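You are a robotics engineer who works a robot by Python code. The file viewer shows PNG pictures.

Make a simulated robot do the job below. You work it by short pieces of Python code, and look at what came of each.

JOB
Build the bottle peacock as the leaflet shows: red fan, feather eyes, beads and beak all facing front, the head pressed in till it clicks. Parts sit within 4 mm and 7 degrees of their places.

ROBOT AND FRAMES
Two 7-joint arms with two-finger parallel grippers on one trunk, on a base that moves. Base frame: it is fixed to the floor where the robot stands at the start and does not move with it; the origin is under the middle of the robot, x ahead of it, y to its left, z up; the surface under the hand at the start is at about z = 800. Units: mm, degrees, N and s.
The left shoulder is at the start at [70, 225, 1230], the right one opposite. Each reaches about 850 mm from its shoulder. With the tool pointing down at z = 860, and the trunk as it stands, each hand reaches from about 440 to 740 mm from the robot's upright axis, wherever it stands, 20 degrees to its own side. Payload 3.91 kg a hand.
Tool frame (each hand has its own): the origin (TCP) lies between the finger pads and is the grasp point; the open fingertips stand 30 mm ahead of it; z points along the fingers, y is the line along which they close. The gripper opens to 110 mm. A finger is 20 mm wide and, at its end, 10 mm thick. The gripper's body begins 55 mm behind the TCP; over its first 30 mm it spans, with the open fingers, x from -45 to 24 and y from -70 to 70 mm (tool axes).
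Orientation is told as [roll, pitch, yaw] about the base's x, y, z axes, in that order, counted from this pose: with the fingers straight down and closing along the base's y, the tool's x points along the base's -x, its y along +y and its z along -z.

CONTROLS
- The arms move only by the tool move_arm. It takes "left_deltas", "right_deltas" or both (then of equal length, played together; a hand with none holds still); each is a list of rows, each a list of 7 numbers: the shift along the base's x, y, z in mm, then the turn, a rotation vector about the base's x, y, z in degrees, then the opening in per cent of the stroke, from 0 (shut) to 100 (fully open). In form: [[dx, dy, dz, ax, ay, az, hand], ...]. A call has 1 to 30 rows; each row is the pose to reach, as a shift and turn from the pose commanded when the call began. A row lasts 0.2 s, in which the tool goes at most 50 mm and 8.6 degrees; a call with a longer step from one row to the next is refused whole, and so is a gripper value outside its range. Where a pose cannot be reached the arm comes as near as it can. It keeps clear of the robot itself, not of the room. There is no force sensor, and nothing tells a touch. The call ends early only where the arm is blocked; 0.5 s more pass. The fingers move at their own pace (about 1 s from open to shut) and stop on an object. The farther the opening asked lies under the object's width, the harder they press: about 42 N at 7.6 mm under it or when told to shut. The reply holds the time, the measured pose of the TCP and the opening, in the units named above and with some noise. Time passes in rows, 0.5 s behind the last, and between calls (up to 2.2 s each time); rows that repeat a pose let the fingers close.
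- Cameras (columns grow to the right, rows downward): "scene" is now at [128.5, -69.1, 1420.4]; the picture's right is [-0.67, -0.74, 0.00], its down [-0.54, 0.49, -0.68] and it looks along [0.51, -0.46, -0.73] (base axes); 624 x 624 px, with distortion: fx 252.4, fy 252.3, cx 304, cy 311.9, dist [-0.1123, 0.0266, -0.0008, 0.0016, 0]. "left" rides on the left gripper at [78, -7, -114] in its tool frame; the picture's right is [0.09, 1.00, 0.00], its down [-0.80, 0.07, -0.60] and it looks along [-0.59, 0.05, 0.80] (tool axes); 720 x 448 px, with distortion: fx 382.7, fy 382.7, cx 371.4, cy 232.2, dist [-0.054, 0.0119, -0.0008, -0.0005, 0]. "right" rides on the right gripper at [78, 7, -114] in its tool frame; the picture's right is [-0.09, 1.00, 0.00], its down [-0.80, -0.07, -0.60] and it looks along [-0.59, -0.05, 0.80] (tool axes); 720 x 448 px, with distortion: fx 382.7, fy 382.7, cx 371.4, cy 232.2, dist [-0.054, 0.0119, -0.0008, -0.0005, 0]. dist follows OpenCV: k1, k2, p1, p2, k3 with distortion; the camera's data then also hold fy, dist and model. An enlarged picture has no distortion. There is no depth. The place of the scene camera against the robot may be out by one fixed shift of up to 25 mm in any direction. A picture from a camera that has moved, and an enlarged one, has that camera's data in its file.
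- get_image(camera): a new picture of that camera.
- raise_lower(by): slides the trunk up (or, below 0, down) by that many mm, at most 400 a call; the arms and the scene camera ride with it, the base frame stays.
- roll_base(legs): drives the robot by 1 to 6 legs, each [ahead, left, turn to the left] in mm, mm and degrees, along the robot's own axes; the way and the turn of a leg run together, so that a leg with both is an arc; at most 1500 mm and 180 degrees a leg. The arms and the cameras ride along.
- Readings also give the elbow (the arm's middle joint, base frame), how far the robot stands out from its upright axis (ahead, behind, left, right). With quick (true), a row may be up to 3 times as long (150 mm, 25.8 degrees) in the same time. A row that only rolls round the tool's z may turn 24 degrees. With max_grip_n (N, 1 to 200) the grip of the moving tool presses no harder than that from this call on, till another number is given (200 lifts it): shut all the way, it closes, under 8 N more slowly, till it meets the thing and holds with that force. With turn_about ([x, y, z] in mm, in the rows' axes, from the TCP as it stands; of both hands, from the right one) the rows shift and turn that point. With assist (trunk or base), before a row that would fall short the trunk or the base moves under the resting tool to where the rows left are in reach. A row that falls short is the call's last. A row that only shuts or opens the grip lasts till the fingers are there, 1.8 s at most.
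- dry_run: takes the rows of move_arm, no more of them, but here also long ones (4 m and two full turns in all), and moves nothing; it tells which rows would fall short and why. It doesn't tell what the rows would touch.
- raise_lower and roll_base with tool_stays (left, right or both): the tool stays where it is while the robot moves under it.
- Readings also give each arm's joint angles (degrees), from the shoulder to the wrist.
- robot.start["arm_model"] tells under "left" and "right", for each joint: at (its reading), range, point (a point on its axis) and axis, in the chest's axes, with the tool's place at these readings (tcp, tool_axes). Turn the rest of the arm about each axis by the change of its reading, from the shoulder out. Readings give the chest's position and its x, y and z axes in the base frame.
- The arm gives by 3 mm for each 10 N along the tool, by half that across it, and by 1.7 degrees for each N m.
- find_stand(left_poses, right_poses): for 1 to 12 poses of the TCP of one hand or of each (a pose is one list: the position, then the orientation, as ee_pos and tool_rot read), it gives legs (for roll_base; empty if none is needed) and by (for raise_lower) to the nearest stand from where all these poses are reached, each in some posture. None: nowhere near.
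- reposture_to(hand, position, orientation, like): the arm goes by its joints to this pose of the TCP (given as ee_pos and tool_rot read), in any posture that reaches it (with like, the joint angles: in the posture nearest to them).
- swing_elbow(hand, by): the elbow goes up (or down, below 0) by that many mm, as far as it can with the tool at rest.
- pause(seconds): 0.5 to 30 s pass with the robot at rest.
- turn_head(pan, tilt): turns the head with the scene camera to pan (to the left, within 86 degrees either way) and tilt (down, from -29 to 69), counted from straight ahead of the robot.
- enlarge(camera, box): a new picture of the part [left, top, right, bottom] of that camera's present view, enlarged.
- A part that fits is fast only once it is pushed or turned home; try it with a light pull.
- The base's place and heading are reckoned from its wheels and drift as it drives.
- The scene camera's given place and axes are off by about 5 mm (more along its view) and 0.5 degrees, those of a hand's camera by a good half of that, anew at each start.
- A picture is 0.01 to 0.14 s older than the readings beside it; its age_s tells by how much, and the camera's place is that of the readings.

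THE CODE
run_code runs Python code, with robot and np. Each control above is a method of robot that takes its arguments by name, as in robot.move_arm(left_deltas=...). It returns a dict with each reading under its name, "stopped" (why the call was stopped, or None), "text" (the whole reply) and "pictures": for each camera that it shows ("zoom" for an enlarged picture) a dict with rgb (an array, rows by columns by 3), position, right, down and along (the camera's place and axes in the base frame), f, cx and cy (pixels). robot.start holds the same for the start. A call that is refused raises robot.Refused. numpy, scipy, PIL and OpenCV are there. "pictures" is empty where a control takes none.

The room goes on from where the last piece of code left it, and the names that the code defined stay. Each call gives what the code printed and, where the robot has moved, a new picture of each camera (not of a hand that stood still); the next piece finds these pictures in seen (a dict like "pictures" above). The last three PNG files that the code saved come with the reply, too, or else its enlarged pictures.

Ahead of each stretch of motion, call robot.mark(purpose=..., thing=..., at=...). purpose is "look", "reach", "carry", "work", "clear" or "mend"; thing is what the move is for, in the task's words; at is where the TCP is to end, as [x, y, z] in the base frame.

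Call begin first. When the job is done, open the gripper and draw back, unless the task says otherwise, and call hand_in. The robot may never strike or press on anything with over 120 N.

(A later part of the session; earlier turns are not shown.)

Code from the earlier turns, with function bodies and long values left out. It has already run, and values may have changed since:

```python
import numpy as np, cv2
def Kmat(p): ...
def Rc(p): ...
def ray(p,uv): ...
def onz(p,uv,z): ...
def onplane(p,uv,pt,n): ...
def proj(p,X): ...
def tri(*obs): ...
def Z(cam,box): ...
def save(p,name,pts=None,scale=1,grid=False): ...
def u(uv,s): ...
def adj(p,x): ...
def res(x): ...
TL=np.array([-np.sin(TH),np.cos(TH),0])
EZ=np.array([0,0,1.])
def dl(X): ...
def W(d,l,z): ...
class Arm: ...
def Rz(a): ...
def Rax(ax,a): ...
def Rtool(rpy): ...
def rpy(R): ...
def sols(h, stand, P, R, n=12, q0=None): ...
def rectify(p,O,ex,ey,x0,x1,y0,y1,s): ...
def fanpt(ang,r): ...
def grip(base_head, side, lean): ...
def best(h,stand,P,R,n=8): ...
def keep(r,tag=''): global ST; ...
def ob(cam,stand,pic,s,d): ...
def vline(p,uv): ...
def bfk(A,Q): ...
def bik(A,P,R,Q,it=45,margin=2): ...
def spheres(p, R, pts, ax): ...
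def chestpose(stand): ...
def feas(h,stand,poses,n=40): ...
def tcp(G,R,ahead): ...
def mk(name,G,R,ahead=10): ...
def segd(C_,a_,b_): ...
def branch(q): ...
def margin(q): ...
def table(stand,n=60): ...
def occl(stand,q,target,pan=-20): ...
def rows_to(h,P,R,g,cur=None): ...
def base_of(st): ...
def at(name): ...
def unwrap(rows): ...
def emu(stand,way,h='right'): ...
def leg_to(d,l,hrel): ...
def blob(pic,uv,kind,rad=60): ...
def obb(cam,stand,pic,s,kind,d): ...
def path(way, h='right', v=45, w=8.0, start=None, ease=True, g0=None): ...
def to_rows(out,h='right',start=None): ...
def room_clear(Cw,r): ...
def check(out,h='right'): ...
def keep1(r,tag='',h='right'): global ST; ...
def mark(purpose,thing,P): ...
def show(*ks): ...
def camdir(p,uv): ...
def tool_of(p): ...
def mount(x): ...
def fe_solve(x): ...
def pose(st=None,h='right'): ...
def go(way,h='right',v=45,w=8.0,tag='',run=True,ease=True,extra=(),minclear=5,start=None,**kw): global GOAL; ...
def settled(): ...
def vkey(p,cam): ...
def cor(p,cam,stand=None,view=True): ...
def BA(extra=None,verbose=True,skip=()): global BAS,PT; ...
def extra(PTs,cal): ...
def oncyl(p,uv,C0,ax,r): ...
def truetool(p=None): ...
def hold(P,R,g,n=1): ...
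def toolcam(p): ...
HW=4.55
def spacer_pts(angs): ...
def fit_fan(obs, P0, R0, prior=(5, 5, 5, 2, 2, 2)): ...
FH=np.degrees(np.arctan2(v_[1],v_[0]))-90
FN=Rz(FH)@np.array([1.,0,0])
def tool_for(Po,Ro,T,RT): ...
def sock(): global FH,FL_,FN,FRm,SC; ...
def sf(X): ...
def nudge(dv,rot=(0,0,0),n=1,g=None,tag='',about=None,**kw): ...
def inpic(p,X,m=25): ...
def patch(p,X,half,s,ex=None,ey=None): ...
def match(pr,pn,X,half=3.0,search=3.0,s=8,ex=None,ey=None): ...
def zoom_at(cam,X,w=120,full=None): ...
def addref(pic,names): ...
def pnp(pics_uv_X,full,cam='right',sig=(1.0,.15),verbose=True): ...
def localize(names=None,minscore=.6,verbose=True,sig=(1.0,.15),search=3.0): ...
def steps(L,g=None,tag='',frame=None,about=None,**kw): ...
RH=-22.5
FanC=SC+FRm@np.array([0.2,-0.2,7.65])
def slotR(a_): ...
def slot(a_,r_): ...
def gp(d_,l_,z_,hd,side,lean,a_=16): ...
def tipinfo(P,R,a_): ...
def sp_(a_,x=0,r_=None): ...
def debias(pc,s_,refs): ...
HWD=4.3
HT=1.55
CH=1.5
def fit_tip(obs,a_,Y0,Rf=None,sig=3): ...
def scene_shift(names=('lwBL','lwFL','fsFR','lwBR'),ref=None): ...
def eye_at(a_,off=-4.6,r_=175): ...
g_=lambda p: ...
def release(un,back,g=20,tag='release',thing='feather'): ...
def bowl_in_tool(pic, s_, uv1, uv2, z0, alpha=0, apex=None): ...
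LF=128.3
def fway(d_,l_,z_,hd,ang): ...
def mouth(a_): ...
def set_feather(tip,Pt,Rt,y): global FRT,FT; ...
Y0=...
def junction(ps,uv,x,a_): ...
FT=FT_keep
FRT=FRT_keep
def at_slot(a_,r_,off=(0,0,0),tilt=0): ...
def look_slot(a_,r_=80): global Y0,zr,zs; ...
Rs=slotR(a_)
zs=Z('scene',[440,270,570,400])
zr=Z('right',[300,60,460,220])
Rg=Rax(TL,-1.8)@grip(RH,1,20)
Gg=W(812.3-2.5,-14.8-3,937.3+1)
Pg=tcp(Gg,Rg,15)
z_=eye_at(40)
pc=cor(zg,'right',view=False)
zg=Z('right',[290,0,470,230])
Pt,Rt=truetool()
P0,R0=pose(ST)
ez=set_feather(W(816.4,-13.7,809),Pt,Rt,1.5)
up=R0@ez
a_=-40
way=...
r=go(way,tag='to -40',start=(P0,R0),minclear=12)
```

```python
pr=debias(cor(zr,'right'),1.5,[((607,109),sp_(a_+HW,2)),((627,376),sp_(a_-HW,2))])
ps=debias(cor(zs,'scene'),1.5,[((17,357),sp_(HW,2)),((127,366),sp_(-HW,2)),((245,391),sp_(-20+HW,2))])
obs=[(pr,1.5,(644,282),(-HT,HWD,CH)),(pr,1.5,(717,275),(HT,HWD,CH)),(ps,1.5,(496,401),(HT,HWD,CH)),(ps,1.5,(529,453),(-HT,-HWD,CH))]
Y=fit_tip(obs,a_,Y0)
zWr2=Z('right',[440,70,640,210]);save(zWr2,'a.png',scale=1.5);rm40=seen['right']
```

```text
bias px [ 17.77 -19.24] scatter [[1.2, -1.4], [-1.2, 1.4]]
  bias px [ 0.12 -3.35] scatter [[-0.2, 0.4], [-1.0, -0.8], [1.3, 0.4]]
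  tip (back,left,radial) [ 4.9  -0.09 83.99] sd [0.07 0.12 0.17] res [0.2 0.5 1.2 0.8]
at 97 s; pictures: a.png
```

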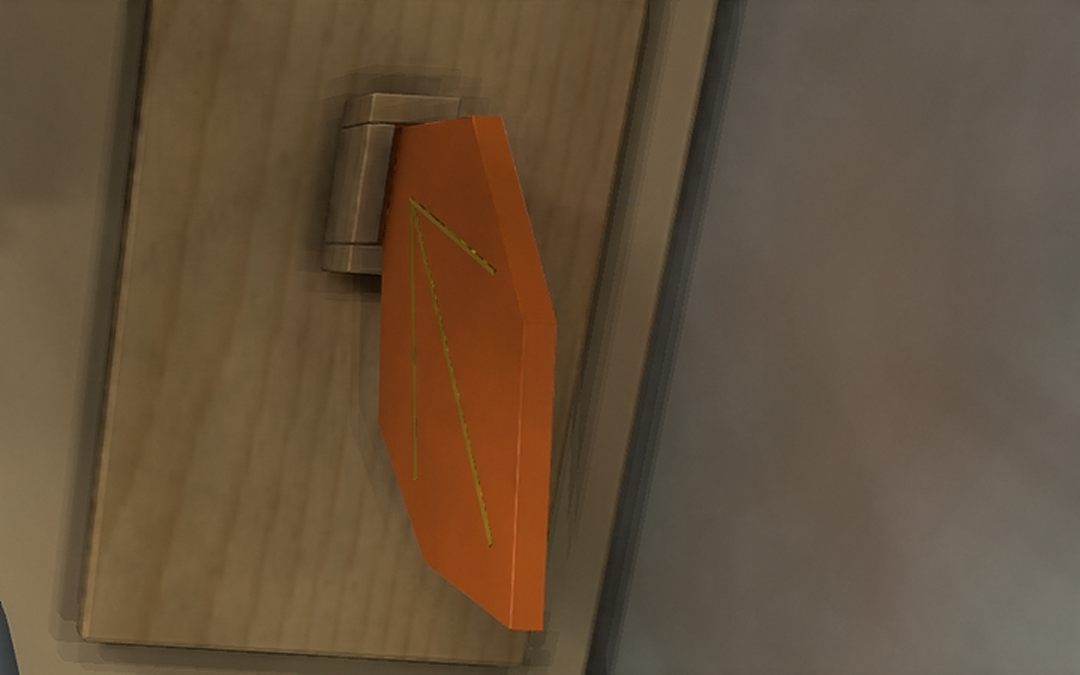

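```python
Rs=slotR(a_)
mark('work','purple feather',pose(ST)[0]+Rs@np.array([-4.4,0,-39]))
r=steps([(-4.4,0,-3.5),(-4.4,0,-11.0)],frame=Rs,tag='mouth -40')
look_slot(a_,76)
```

```text
mouth -40 stopped: None t 97.9 dl [ 698.71 -494.99 1020.8 ] [0.1, 19.8, -104.8] gap 5.6 q [13.6, 121.3, -88.2, 61.9, -17.9, 75.6, -163.8] elbow [ 490. -326. 1366.] chest z 1230.1
   asked [ -4.4   0.  -11. ] [0. 0. 0.] read [ -5.27   0.2  -10.61] [0. 0. 0.] dq [ 1.2  1.1 -0.5  3.2 -0.1 -2.3 -0.1]
tip in slot frame (back,left,radial) [ 0.19  2.64 74.69] rot [-0.36  0.18  0.21]
at 98 s; pictures: scene, right, a.png, b.png
```

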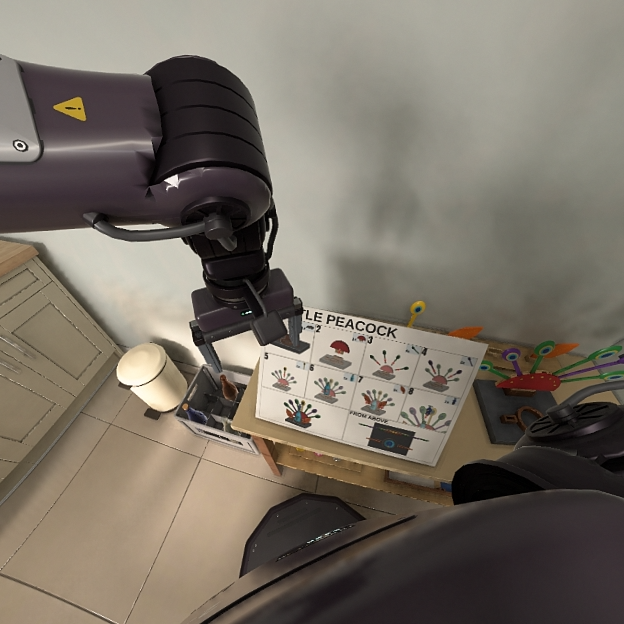

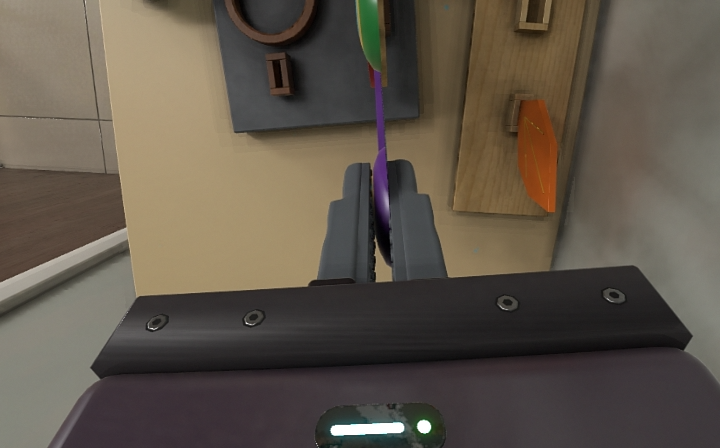

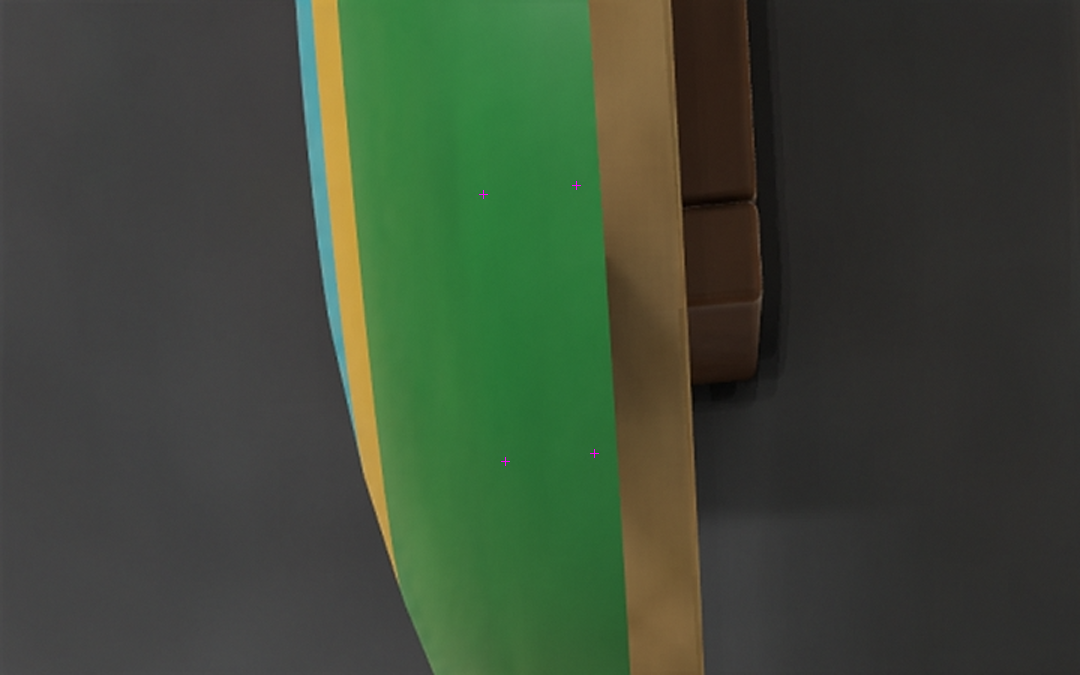

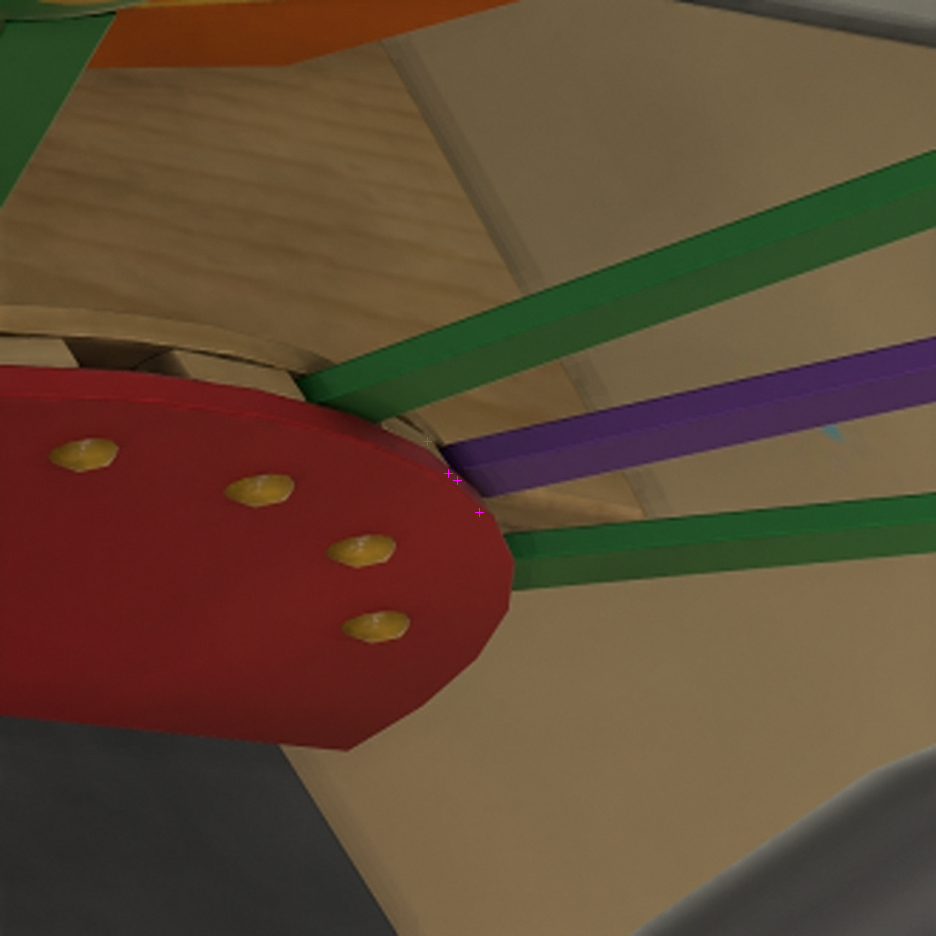

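```python
def edge_back(pc,uvs): return [round(float(((onplane(pc,u(v,1.5),slot(a_,75),Rs[:,2])-FanC)@Rs)[0]),2) for v in uvs]
print('before',edge_back(pr,[(704,130),(711,260)]))
pn=cor(zr,'right');print('now',edge_back(pn,[(677,130),(686,300),(692,450)]))
# tip in tool frame from the earlier picture
Pt0,Rt0=truetool(rm40);Pt1,Rt1=truetool()
o1,v1=ray(toolcam(pr)|{'cx':pr['cx']-17.77,'cy':pr['cy']+19.24},u((680.5,278.5),1.5));t=(FT[2]-2.9-o1[2])/v1[2];Xt=o1+t*v1;print('tip edge in tool',Xt)
print('tip now (raw)',((Pt1+Rt1@Xt-FanC)@Rs).round(2),'before (raw)',((Pt0+Rt0@Xt-FanC)@Rs).round(2))
p0=dict(pr);p0['cx']-=17.77;p0['cy']+=19.24;print('edge before raw',edge_back(p0,[(704,130),(711,260)]))
z2=Z('right',[345,50,425,110]);save(z2,'a.png',scale=1.5)
```

```text
before [6.3, 6.18]
now [6.41, 6.43, 6.36]
tip edge in tool [ 47.24   1.91 128.57]
tip now (raw) [ 0.59  5.16 76.85] before (raw) [ 6.17  6.06 86.85]
edge before raw [7.56, 7.47]
at 98 s; pictures: a.png
```

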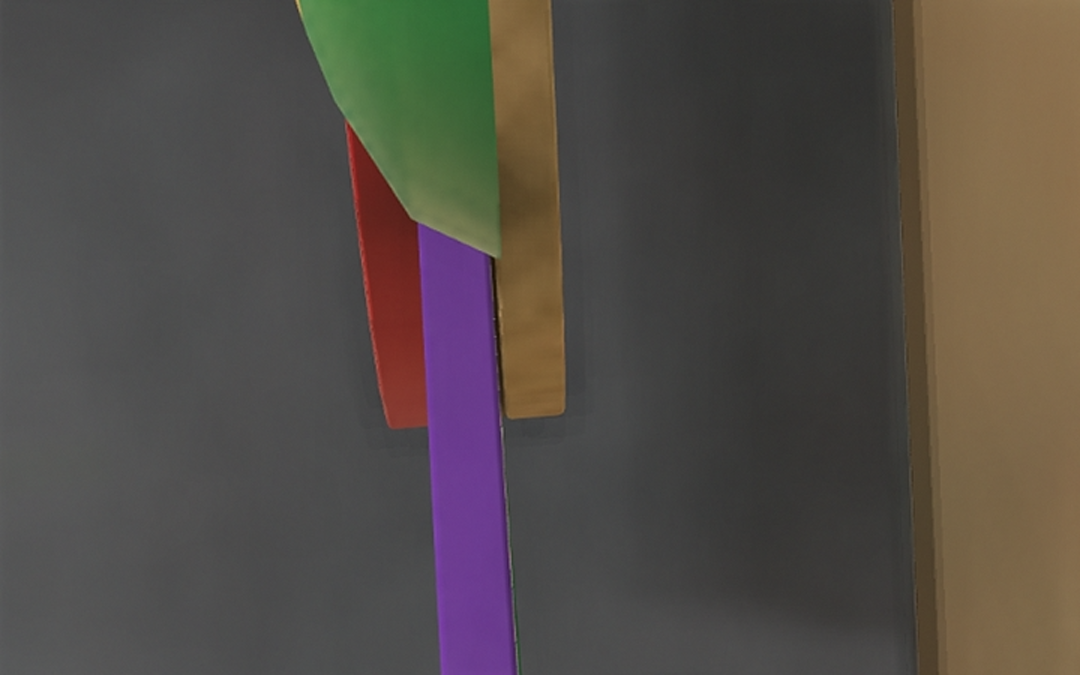

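```python
r=steps([(-0.4,0,-5),(-.4,0,-16),(-.4,0,-26),(-.4,0,-31.8)],frame=Rs,tag='push -40')
Pt,Rt=truetool();tipinfo(Pt,Rt,a_)
zs=zoom_at('scene',slot(a_,110),w=90);save(zs,'b.png',scale=1.5)
scene_shift()
```

```text
push -40 stopped: None t 99.1 dl [ 694.99 -477.92  998.2 ] [0.3, 19.9, -104.7] gap 5.6 q [13.3, 122.2, -89.6, 67.8, -8.9, 71.0, -155.9] elbow [ 488. -322. 1370.] chest z 1230.5
   asked [ -0.4   0.  -31.8] [0. 0. 0.] read [ -1.43  -1.18 -28.51] [ 0.1  -0.12  0.15] dq [-0.3  0.9 -1.4  5.9  9.  -4.6  7.9]
tip in slot frame (back,left,radial) [ 0.57  3.37 44.76] rot [-0.19 -0.11  0.22]
plate shift [('lwBL', [-0.35, -0.08], 0.87), ('lwFL', [-0.39, -0.08], 0.95), ('fsFR', [-0.4, 0.06], 0.91), ('lwBR', [-0.38, -0.1], 0.92)]
at 99 s; pictures: scene, right, b.png
```

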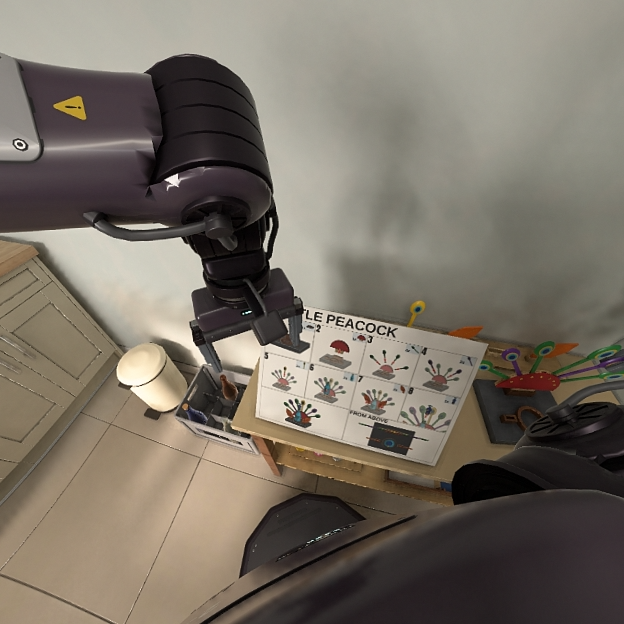

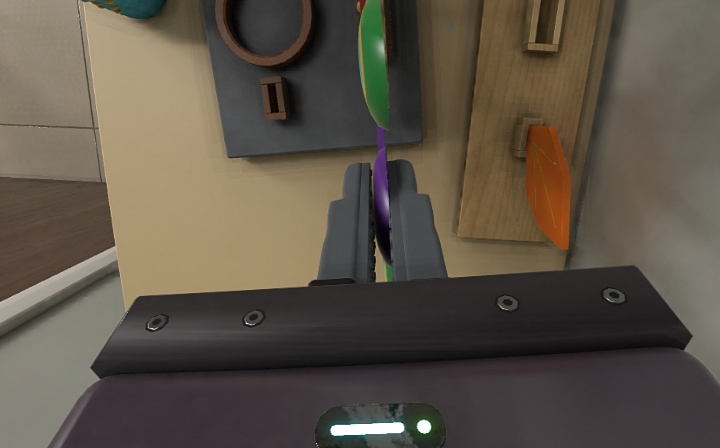

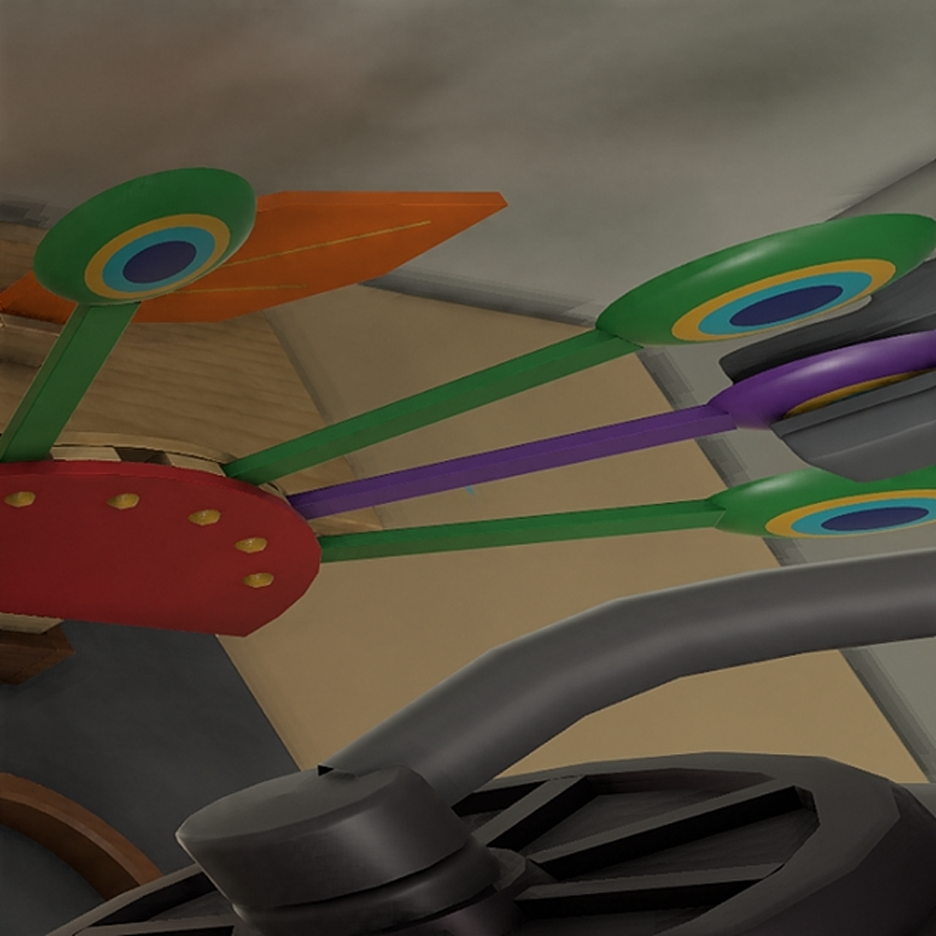

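```python
ps=debias(cor(zs,'scene'),1.5,[((115,449),sp_(HW,2)),((163,453),sp_(-HW,2)),((219,464),sp_(-20+HW,2))])
print(-40,junction(ps,(706,403),HT,-40),junction(ps,(740,428),-HT,-40),-20,junction(ps,(595,327),HT,-20))
assert junction(ps,(706,403),HT,-40)[2]<150.5
r=release(Rs[:,2]*3.5,58,g=20,thing='purple feather')
Rg=Rax(TL,-1.8)@grip(RH,1,0);Gg=W(812.3,-68.7-3,937.3+4);Pg=tcp(Gg,Rg,14)
P0,R0=pose(ST)
way=[(W(735,-470,1090),grip(FH-1,1,-17),20),(W(770,-330,1095),grip(RH,1,-6),20),(W(800,-120,1050),Rg,20),(tcp(Gg,Rg,80),Rg,20),(tcp(Gg,Rg,50),Rg,20),(Pg,Rg,20)]
mark('reach','yellow feather',Pg)
r=go(way,tag='to Y',start=(P0,R0),minclear=8)
if r:
    zg=Z('right',[290,60,470,290]);save(zg,'a.png',scale=1.5)
```

```text
bias px [1.2  1.55] scatter [[0.7, 0.4], [-1.4, -0.3], [0.7, -0.1]]
-40 [  1.6   6.5 148.2] [ -1.5  -2.9 150.5] -20 [  1.6   5.6 149.7]
release stopped: None t 101.1 dl [ 699.26 -497.36 1054.3 ] [0.0, 19.8, -104.7] gap 21.5 q [11.5, 124.6, -89.3, 61.9, -7.7, 79.5, -155.4] elbow [ 486. -314. 1381.] chest z 1229.7
   asked [ -5.88 -21.19  57.22] [0. 0. 0.] read [ -3.5 -19.6  56.1] [-0.03  0.3   0.1 ] dq [-1.8  2.4  0.3 -5.9  1.2  8.5  0.5]
14 rows ({'back': (13, 13), 'side': (71, 0), 'leaf': (127, 13), 'table': (121, 13)}, array([ -35.,  141.,  -13.,   97.,  -26.,   32., -102.]), 0.0)
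to Y stopped: None t 104.3 dl [809.37 -72.81 951.3 ] [1.8, 0.0, -112.6] gap 21.5 q [-32.1, 131.2, -5.1, 97.7, -40.9, 26.4, -110.7] elbow [ 586. -197. 1387.] chest z 1230.9
   miss [-2.49 -1.11 -3.99] [ 0.   0.  -0.1]
at 104 s; pictures: scene, right, a.png
```

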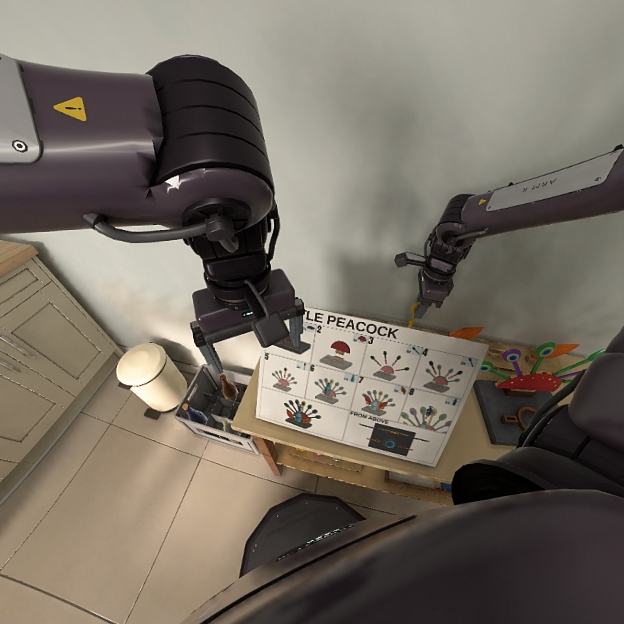

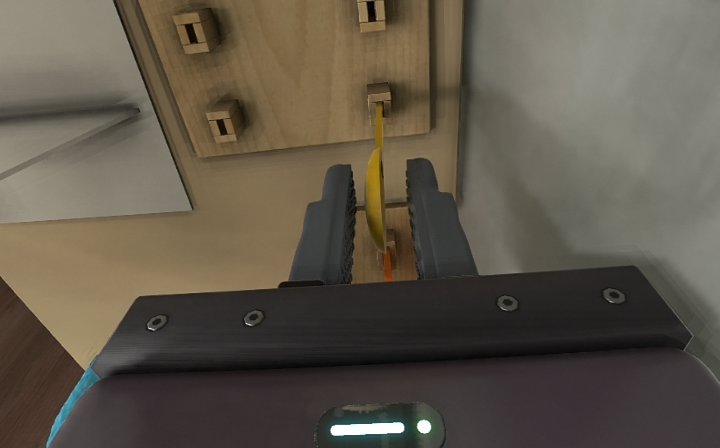

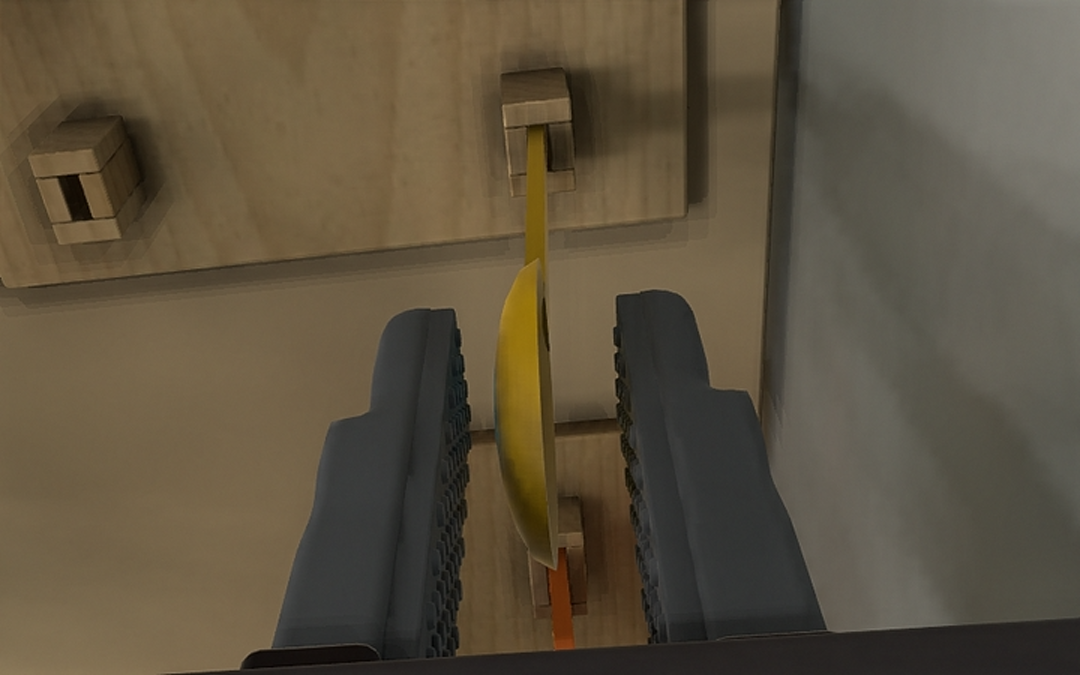

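```python
Pt,Rt=truetool(seen['right']);print(dl(Pt),'pred',(W(810.8,-68.7,937.3)-Pt)@Rt)
c_,ys=bowl_in_tool(zg,1.5,(538,258),(556,570),z0=((W(810.8,-68.7,937.3)-Pt)@Rt)[2],alpha=0,apex=(495,400))
pc=cor(zg,'right',view=False)
hc=[]
for k,v in (('Y FL',(503,105)),('Y BL',(570,99)),('Y BR',(576,190)),('Y FR',(512,196))): hc.append(onz(pc,u(v,1.5),833));print(k,dl(hc[-1]).round(1))
hc=np.mean(hc,0)
D=Rt@np.array([0,-1.5,0])
r=steps([(*D,0,0,0,0)],frame=np.eye(3),tag='grip Y',max_grip_n=35)
r=steps([(0,0,0,0,0,0,0)],frame=np.eye(3),tag='closed') if ST['right_finger_gap']>8 else r
zg=Z('right',[290,60,470,290]);save(zg,'a.png',scale=1.5)
```

```text
[809.3  -70.97 950.21] pred [ 2.25  1.08 12.96]
bowl centre x,z [ 3.03 11.21] free [4.82 8.21] y of back rim / apex [ 1.18  0.65 -5.9 ]
Y FL [807.8 -58.8 833. ]
Y BL [821.6 -59.  833. ]
Y BR [821.7 -78.2 833. ]
Y FR [807.9 -78.1 833. ]
grip Y stopped: None t 105.3 dl [807.85 -72.79 951.5 ] [1.8, 0.1, -112.6] gap 5.7 q [-31.8, 131.2, -5.2, 98.0, -41.0, 26.4, -110.6] elbow [ 586. -197. 1389.] chest z 1230.9
   asked [-1.39  0.57 -0.05] [0. 0. 0.] read [-1.4  0.6  0.2] [ 0.09 -0.04  0.  ] dq [ 0.3  0.  -0.1  0.3 -0.1  0.   0.1]
at 105 s; pictures: scene, right, a.png
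```

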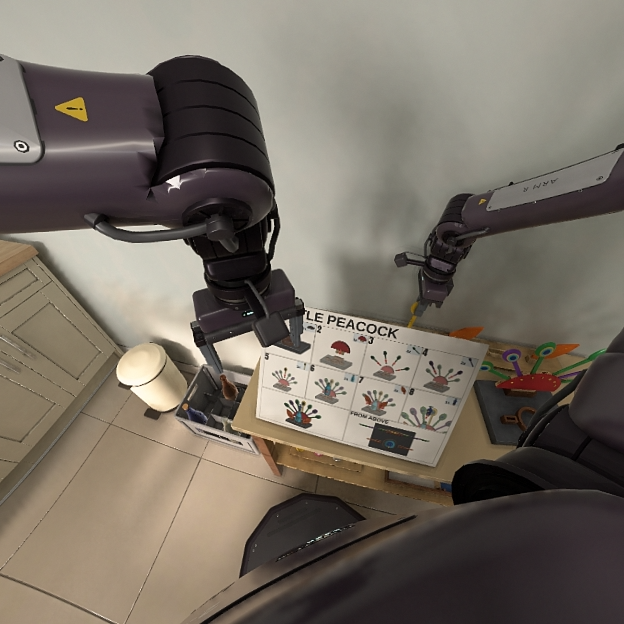

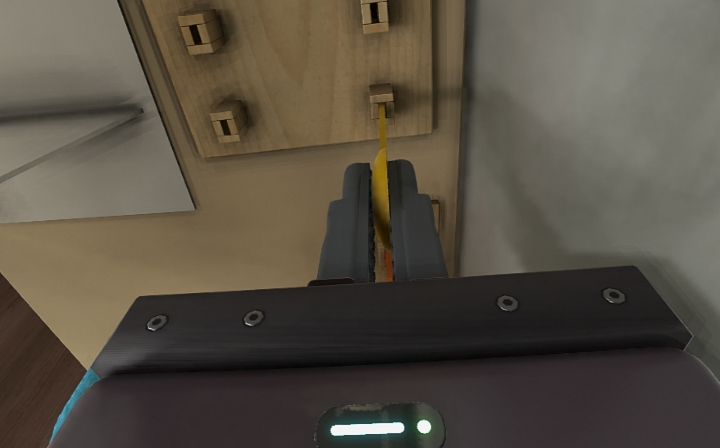

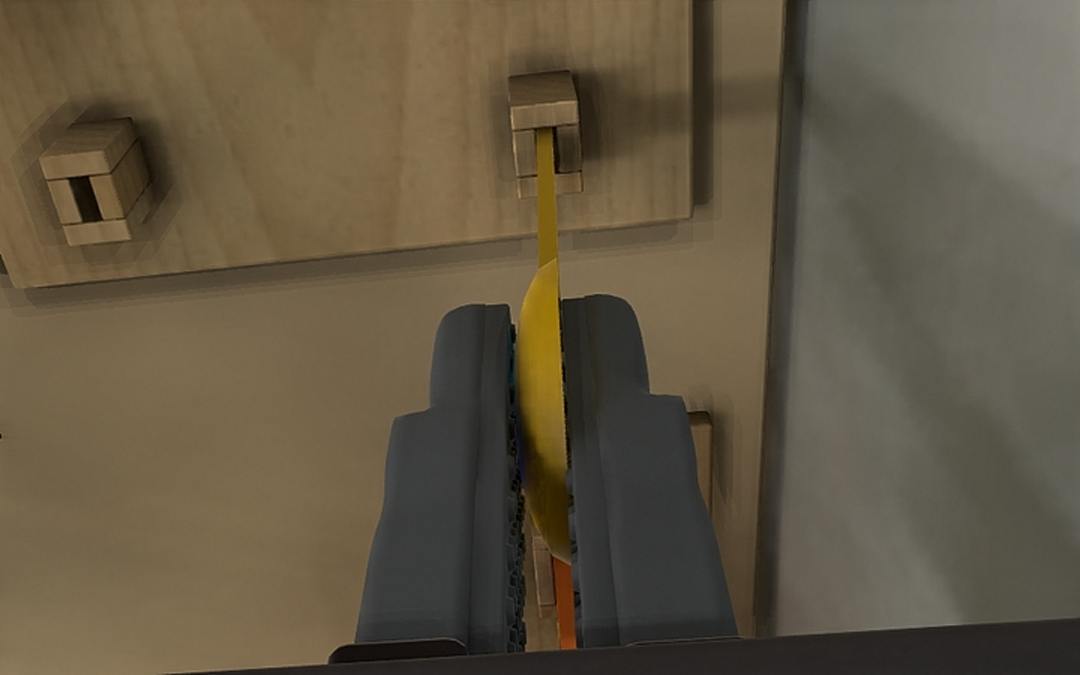

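```python
Pt,Rt=truetool();P0,R0=pose(ST)
ez=set_feather(hc-EZ*24,Pt,Rt,1.8);up=R0@ez
a_=0;off=-FN*3-EZ*2
way=[(P0+up*60,R0,0),fway(770,-105,922,RH,0),fway(748,-290,955,RH+4,0),at_slot(a_,104,FN*34),at_slot(a_,96,off),at_slot(a_,84,off)]
for P,R,g in path(way,start=(P0,R0)): print(dl(P).round(0),'tip',dl(P+R@FT).round(0),sf(P+R@FT).round(0))
mark('carry','yellow feather',way[-1][0])
r=go(way,tag='to 0',start=(P0,R0),minclear=12)
if r: look_slot(a_)
```

```text
FT raw [  2.38   3.14 143.3 ]
[807. -73. 976.] tip [813. -70. 833.] [169. 272. -12.]
[ 801.  -77. 1018.] tip [807. -75. 875.] [162. 269.  30.]
[ 778.  -98. 1051.] tip [781. -96. 908.] [134. 251.  62.]
[ 765. -132. 1070.] tip [ 767. -130.  926.] [115. 220.  81.]
[ 760. -176. 1078.] tip [ 762. -173.  934.] [104. 177.  89.]
[ 755. -220. 1085.] tip [ 757. -217.  942.] [ 93. 134.  97.]
[ 750. -264. 1093.] tip [ 751. -261.  950.] [ 82.  91. 104.]
[ 740. -307. 1099.] tip [ 741. -304.  955.] [ 67.  50. 110.]
[ 721. -347. 1100.] tip [ 722. -345.  957.] [ 42.  12. 111.]
[ 686. -365. 1093.] tip [ 687. -362.  949.] [  5.  -0. 104.]
[ 678. -366. 1078.] tip [ 679. -363.  935.] [-3. -0. 90.]
11 rows ({'back': (18, 0), 'side': (248, 10), 'leaf': (110, 3), 'table': (142, 0)}, array([  21.,  145.,  -65.,  104.,  -47.,   42., -161.]), 0.0)
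to 0 stopped: None t 108.0 dl [ 680.96 -363.8  1077.4 ] [0.2, -0.2, -104.9] gap 5.5 q [24.8, 144.3, -63.9, 104.1, -52.6, 39.8, -163.3] elbow [ 397. -297. 1445.] chest z 1230.7
   miss [ 3.3   1.97 -0.97] [-0.25 -0.23  0.01]
tip in slot frame (back,left,radial) [-0.44  1.44 81.4 ] rot [-0.29 -0.04 -0.03]
at 108 s; pictures: scene, right, a.png, b.png
```

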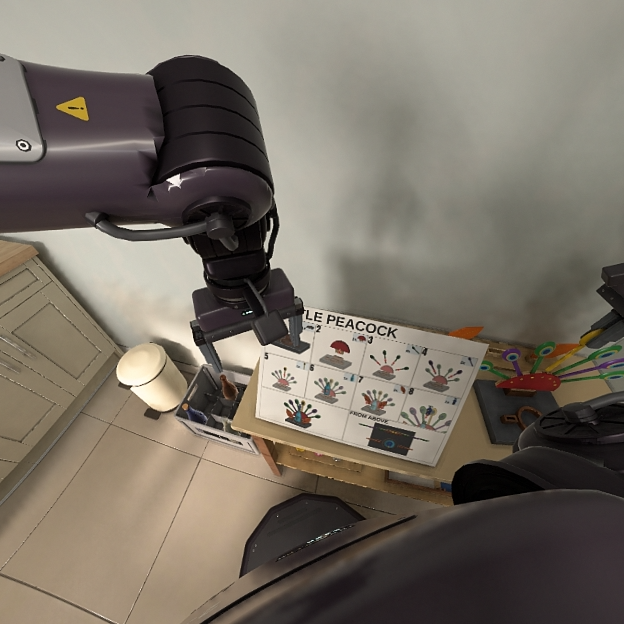

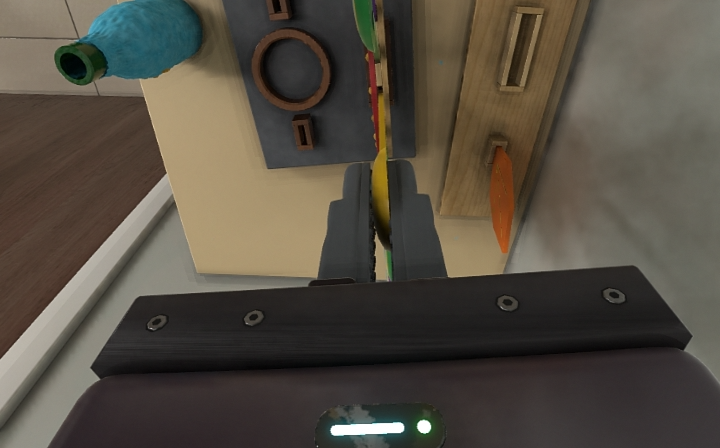

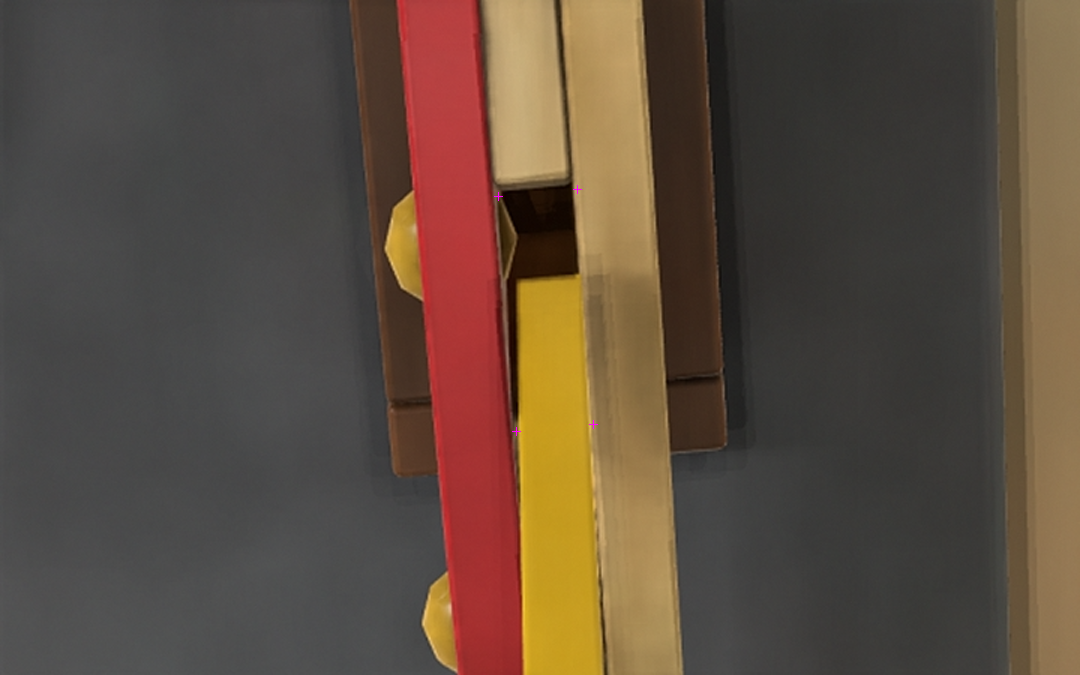

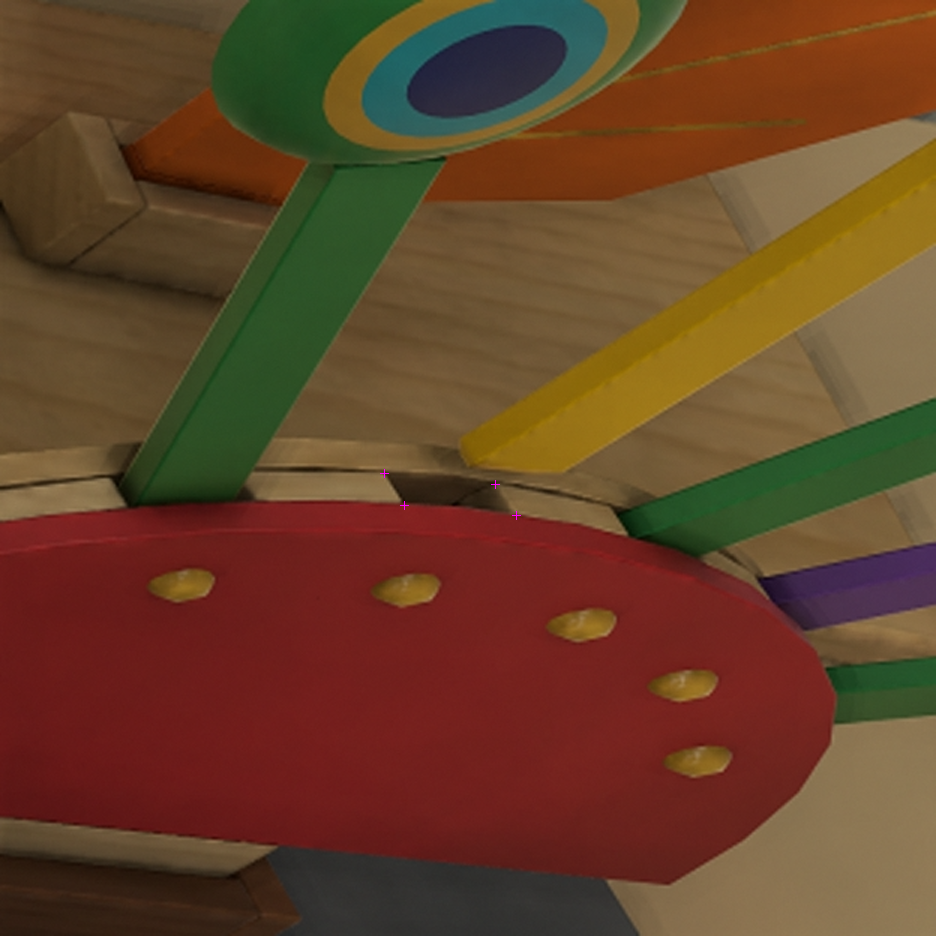

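```python
pr=debias(cor(zr,'right'),1.5,[((496,185),sp_(a_+HW,-2)),((571,178),sp_(a_+HW,2))])
ps=debias(cor(zs,'scene'),1.5,[((385,474),sp_(HW,2)),((495,485),sp_(-HW,2)),((613,508),sp_(-20+HW,2)),((113,479),sp_(20+HW,2))])
obs=[(pr,1.5,(517,280),(-HT,HWD,CH)),(pr,1.5,(580,274),(HT,HWD,CH)),(ps,1.5,(464,438),(HT,HWD,CH)),(ps,1.5,(565,471),(-HT,-HWD,CH))]
Y=fit_tip(obs,a_,Y0)
rY=seen['right'];zBot3=Z('right',[45,0,215,106]);save(zBot3,'a.png',scale=1.5)
zWr3=Z('right',[430,130,620,260]);save(zWr3,'b.png',scale=1.5)
```

```text
bias px [-2.6  -7.19] scatter [[1.5, -0.1], [-1.5, 0.1]]
  bias px [1.08 1.  ] scatter [[-0.6, -0.2], [-1.3, -0.1], [1.1, -0.1], [0.9, 0.4]]
  tip (back,left,radial) [ 0.44 -0.48 81.82] sd [0.07 0.12 0.28] res [0.1 0.  0.6 0.3]
at 108 s; pictures: a.png, b.png
```

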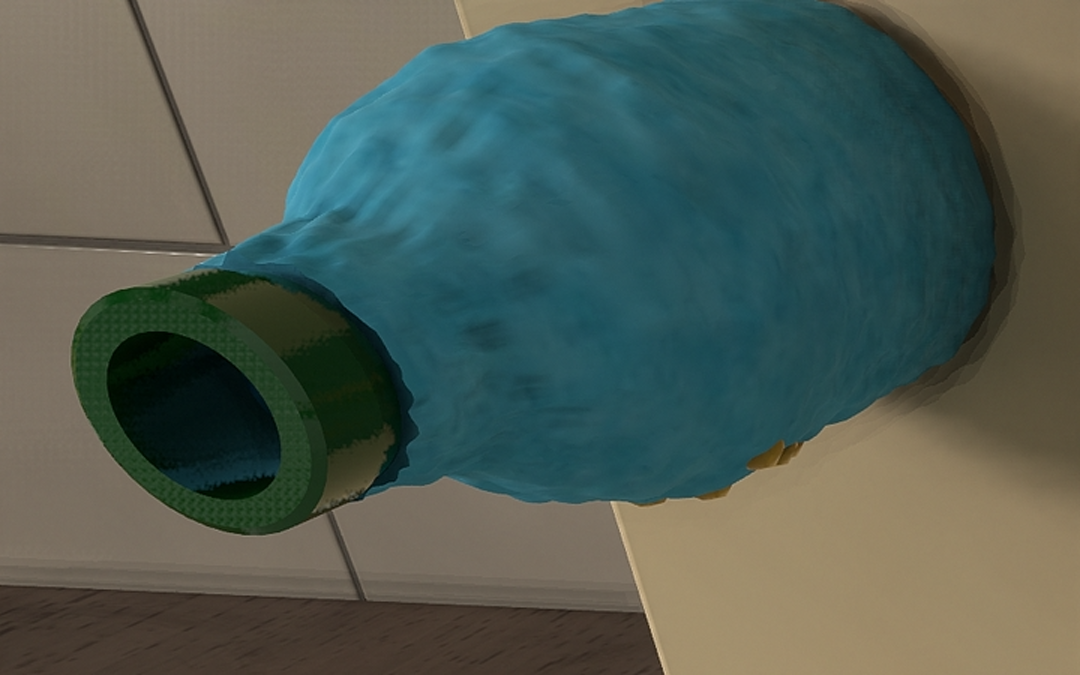

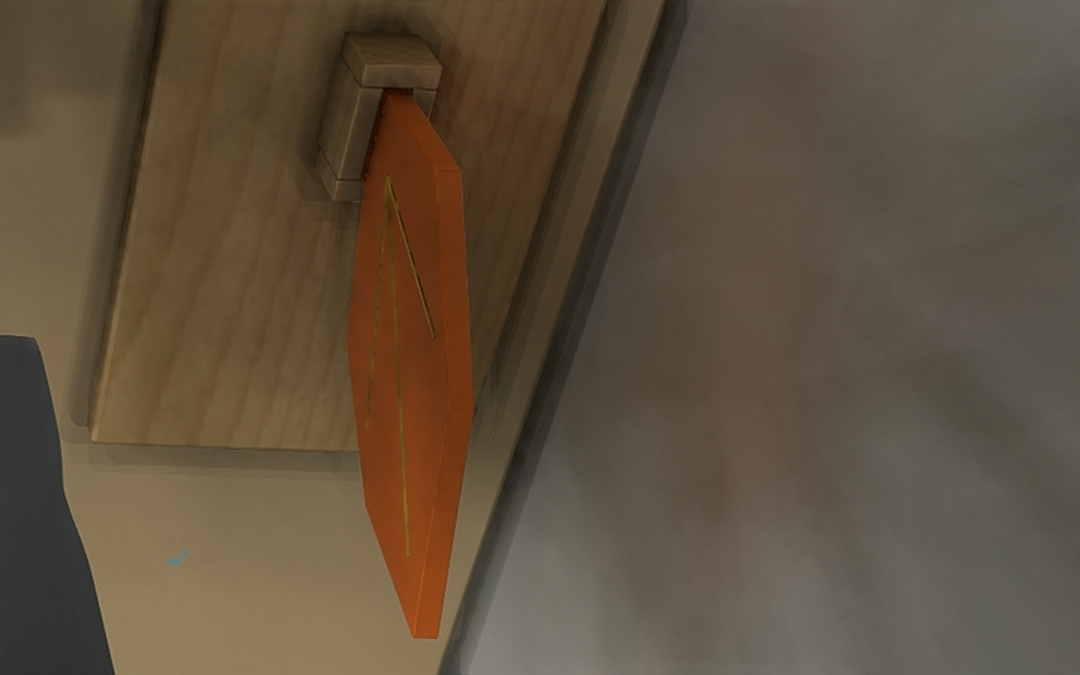

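```python
Rs=slotR(a_)
mark('work','yellow feather',pose(ST)[0]+Rs@np.array([-.3,.4,-37]))
r=steps([(-.3,.4,-5),(-.3,.4,-10.5)],frame=Rs,tag='mouth 0')
look_slot(a_,76)
```

```text
mouth 0 stopped: None t 108.9 dl [ 679.15 -365.2  1068.1 ] [0.3, -0.1, -104.9] gap 5.5 q [25.3, 143.7, -64.8, 104.6, -51.8, 38.6, -162.9] elbow [ 397. -297. 1442.] chest z 1231.0
   asked [ -0.3   0.4 -10.5] [0. 0. 0.] read [-1.97 -1.15 -9.3 ] [ 0.1 -0.1  0. ] dq [ 0.5 -0.6 -0.9  0.5  0.8 -1.2  0.4]
tip in slot frame (back,left,radial) [-0.39  2.04 72.37] rot [-0.2  -0.28 -0.11]
at 109 s; pictures: scene, right, a.png, b.png
```

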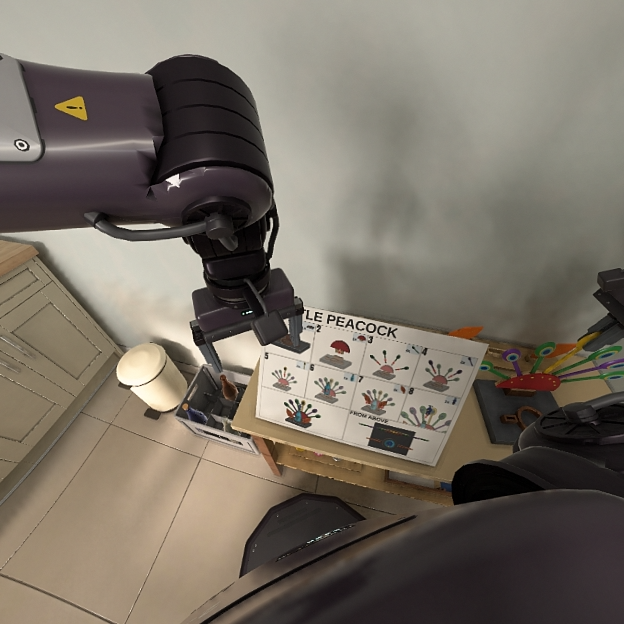

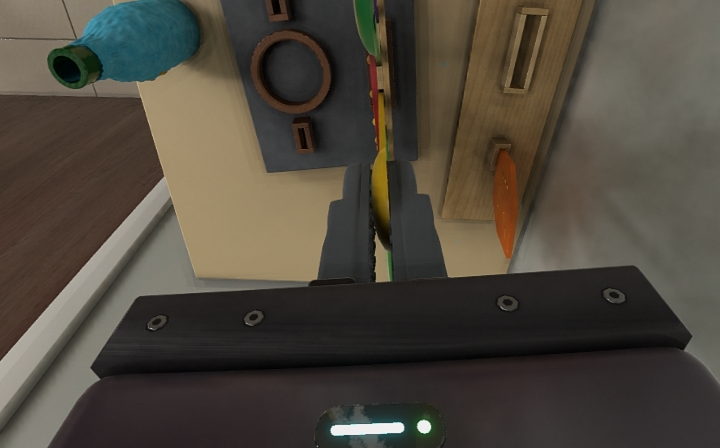

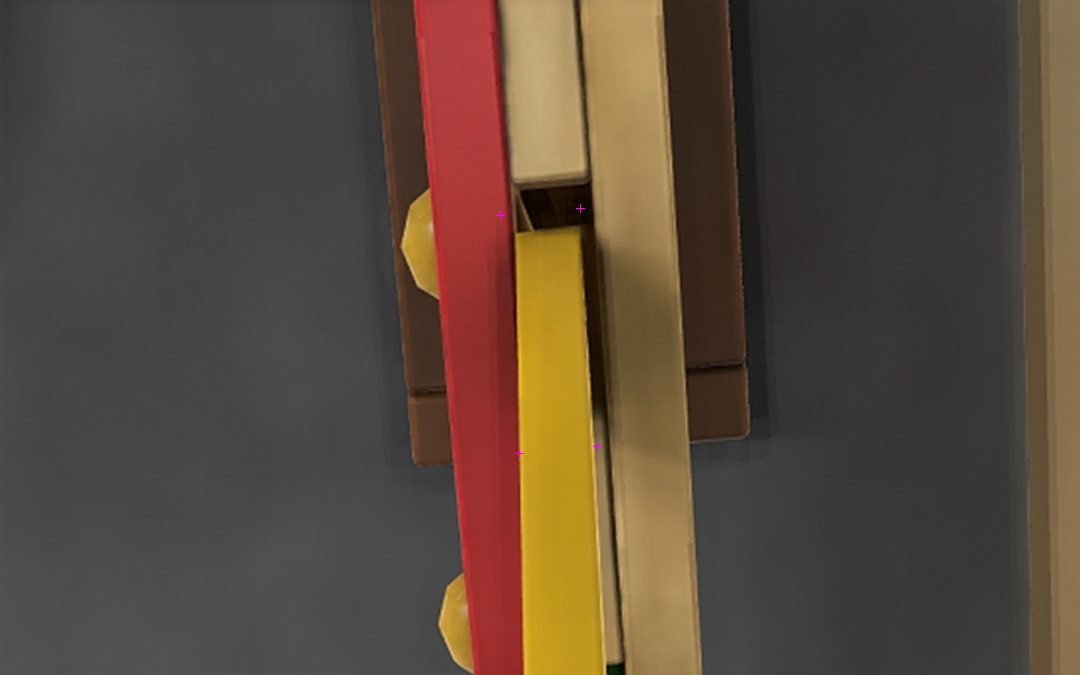

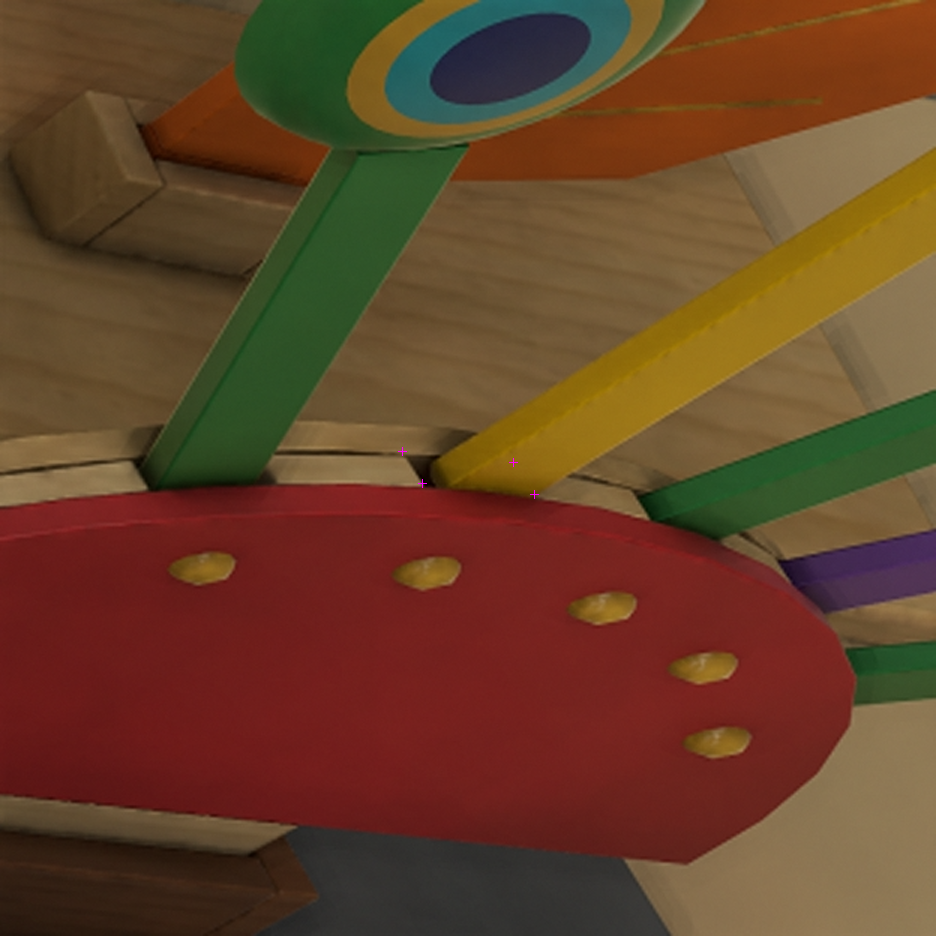

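```python
r=steps([(0.5,.6,-6),(.6,.7,-17),(.6,.7,-26),(.6,.7,-31)],frame=Rs,tag='push 0')
Pt,Rt=truetool();tipinfo(Pt,Rt,a_)
zs=zoom_at('scene',slot(a_,110),w=100);save(zs,'b.png',scale=1.5)
scene_shift();rY2=robot.get_image(camera='right')['pictures']['right']
zBot4=Z('right',[0,0,220,137]);save(zBot4,'a.png',scale=1.5)
zRing3=Z('right',[190,0,440,190]);save(zRing3,'c.png',scale=2)
```

```text
push 0 stopped: None t 110.1 dl [ 679.06 -363.4  1041.6 ] [0.3, -0.3, -105.0] gap 5.5 q [26.0, 140.7, -67.3, 105.1, -49.4, 34.9, -161.6] elbow [ 403. -311. 1432.] chest z 1230.8
   asked [  0.6   0.7 -31. ] [0. 0. 0.] read [  0.14   1.8  -26.5 ] [-0.2  0.  -0.1] dq [ 0.7 -3.  -2.5  0.5  2.4 -3.7  1.3]
tip in slot frame (back,left,radial) [-1.11  1.48 45.28] rot [-0.37 -0.45 -0.1 ]
plate shift [('lwBL', [-0.29, 0.03], 0.91), ('lwFL', [-0.21, 0.06], 0.95), ('fsFR', [-0.4, 0.22], 0.88), ('lwBR', [-0.29, 0.04], 0.94)]
at 110 s; pictures: scene, right, b.png, a.png, c.png
```

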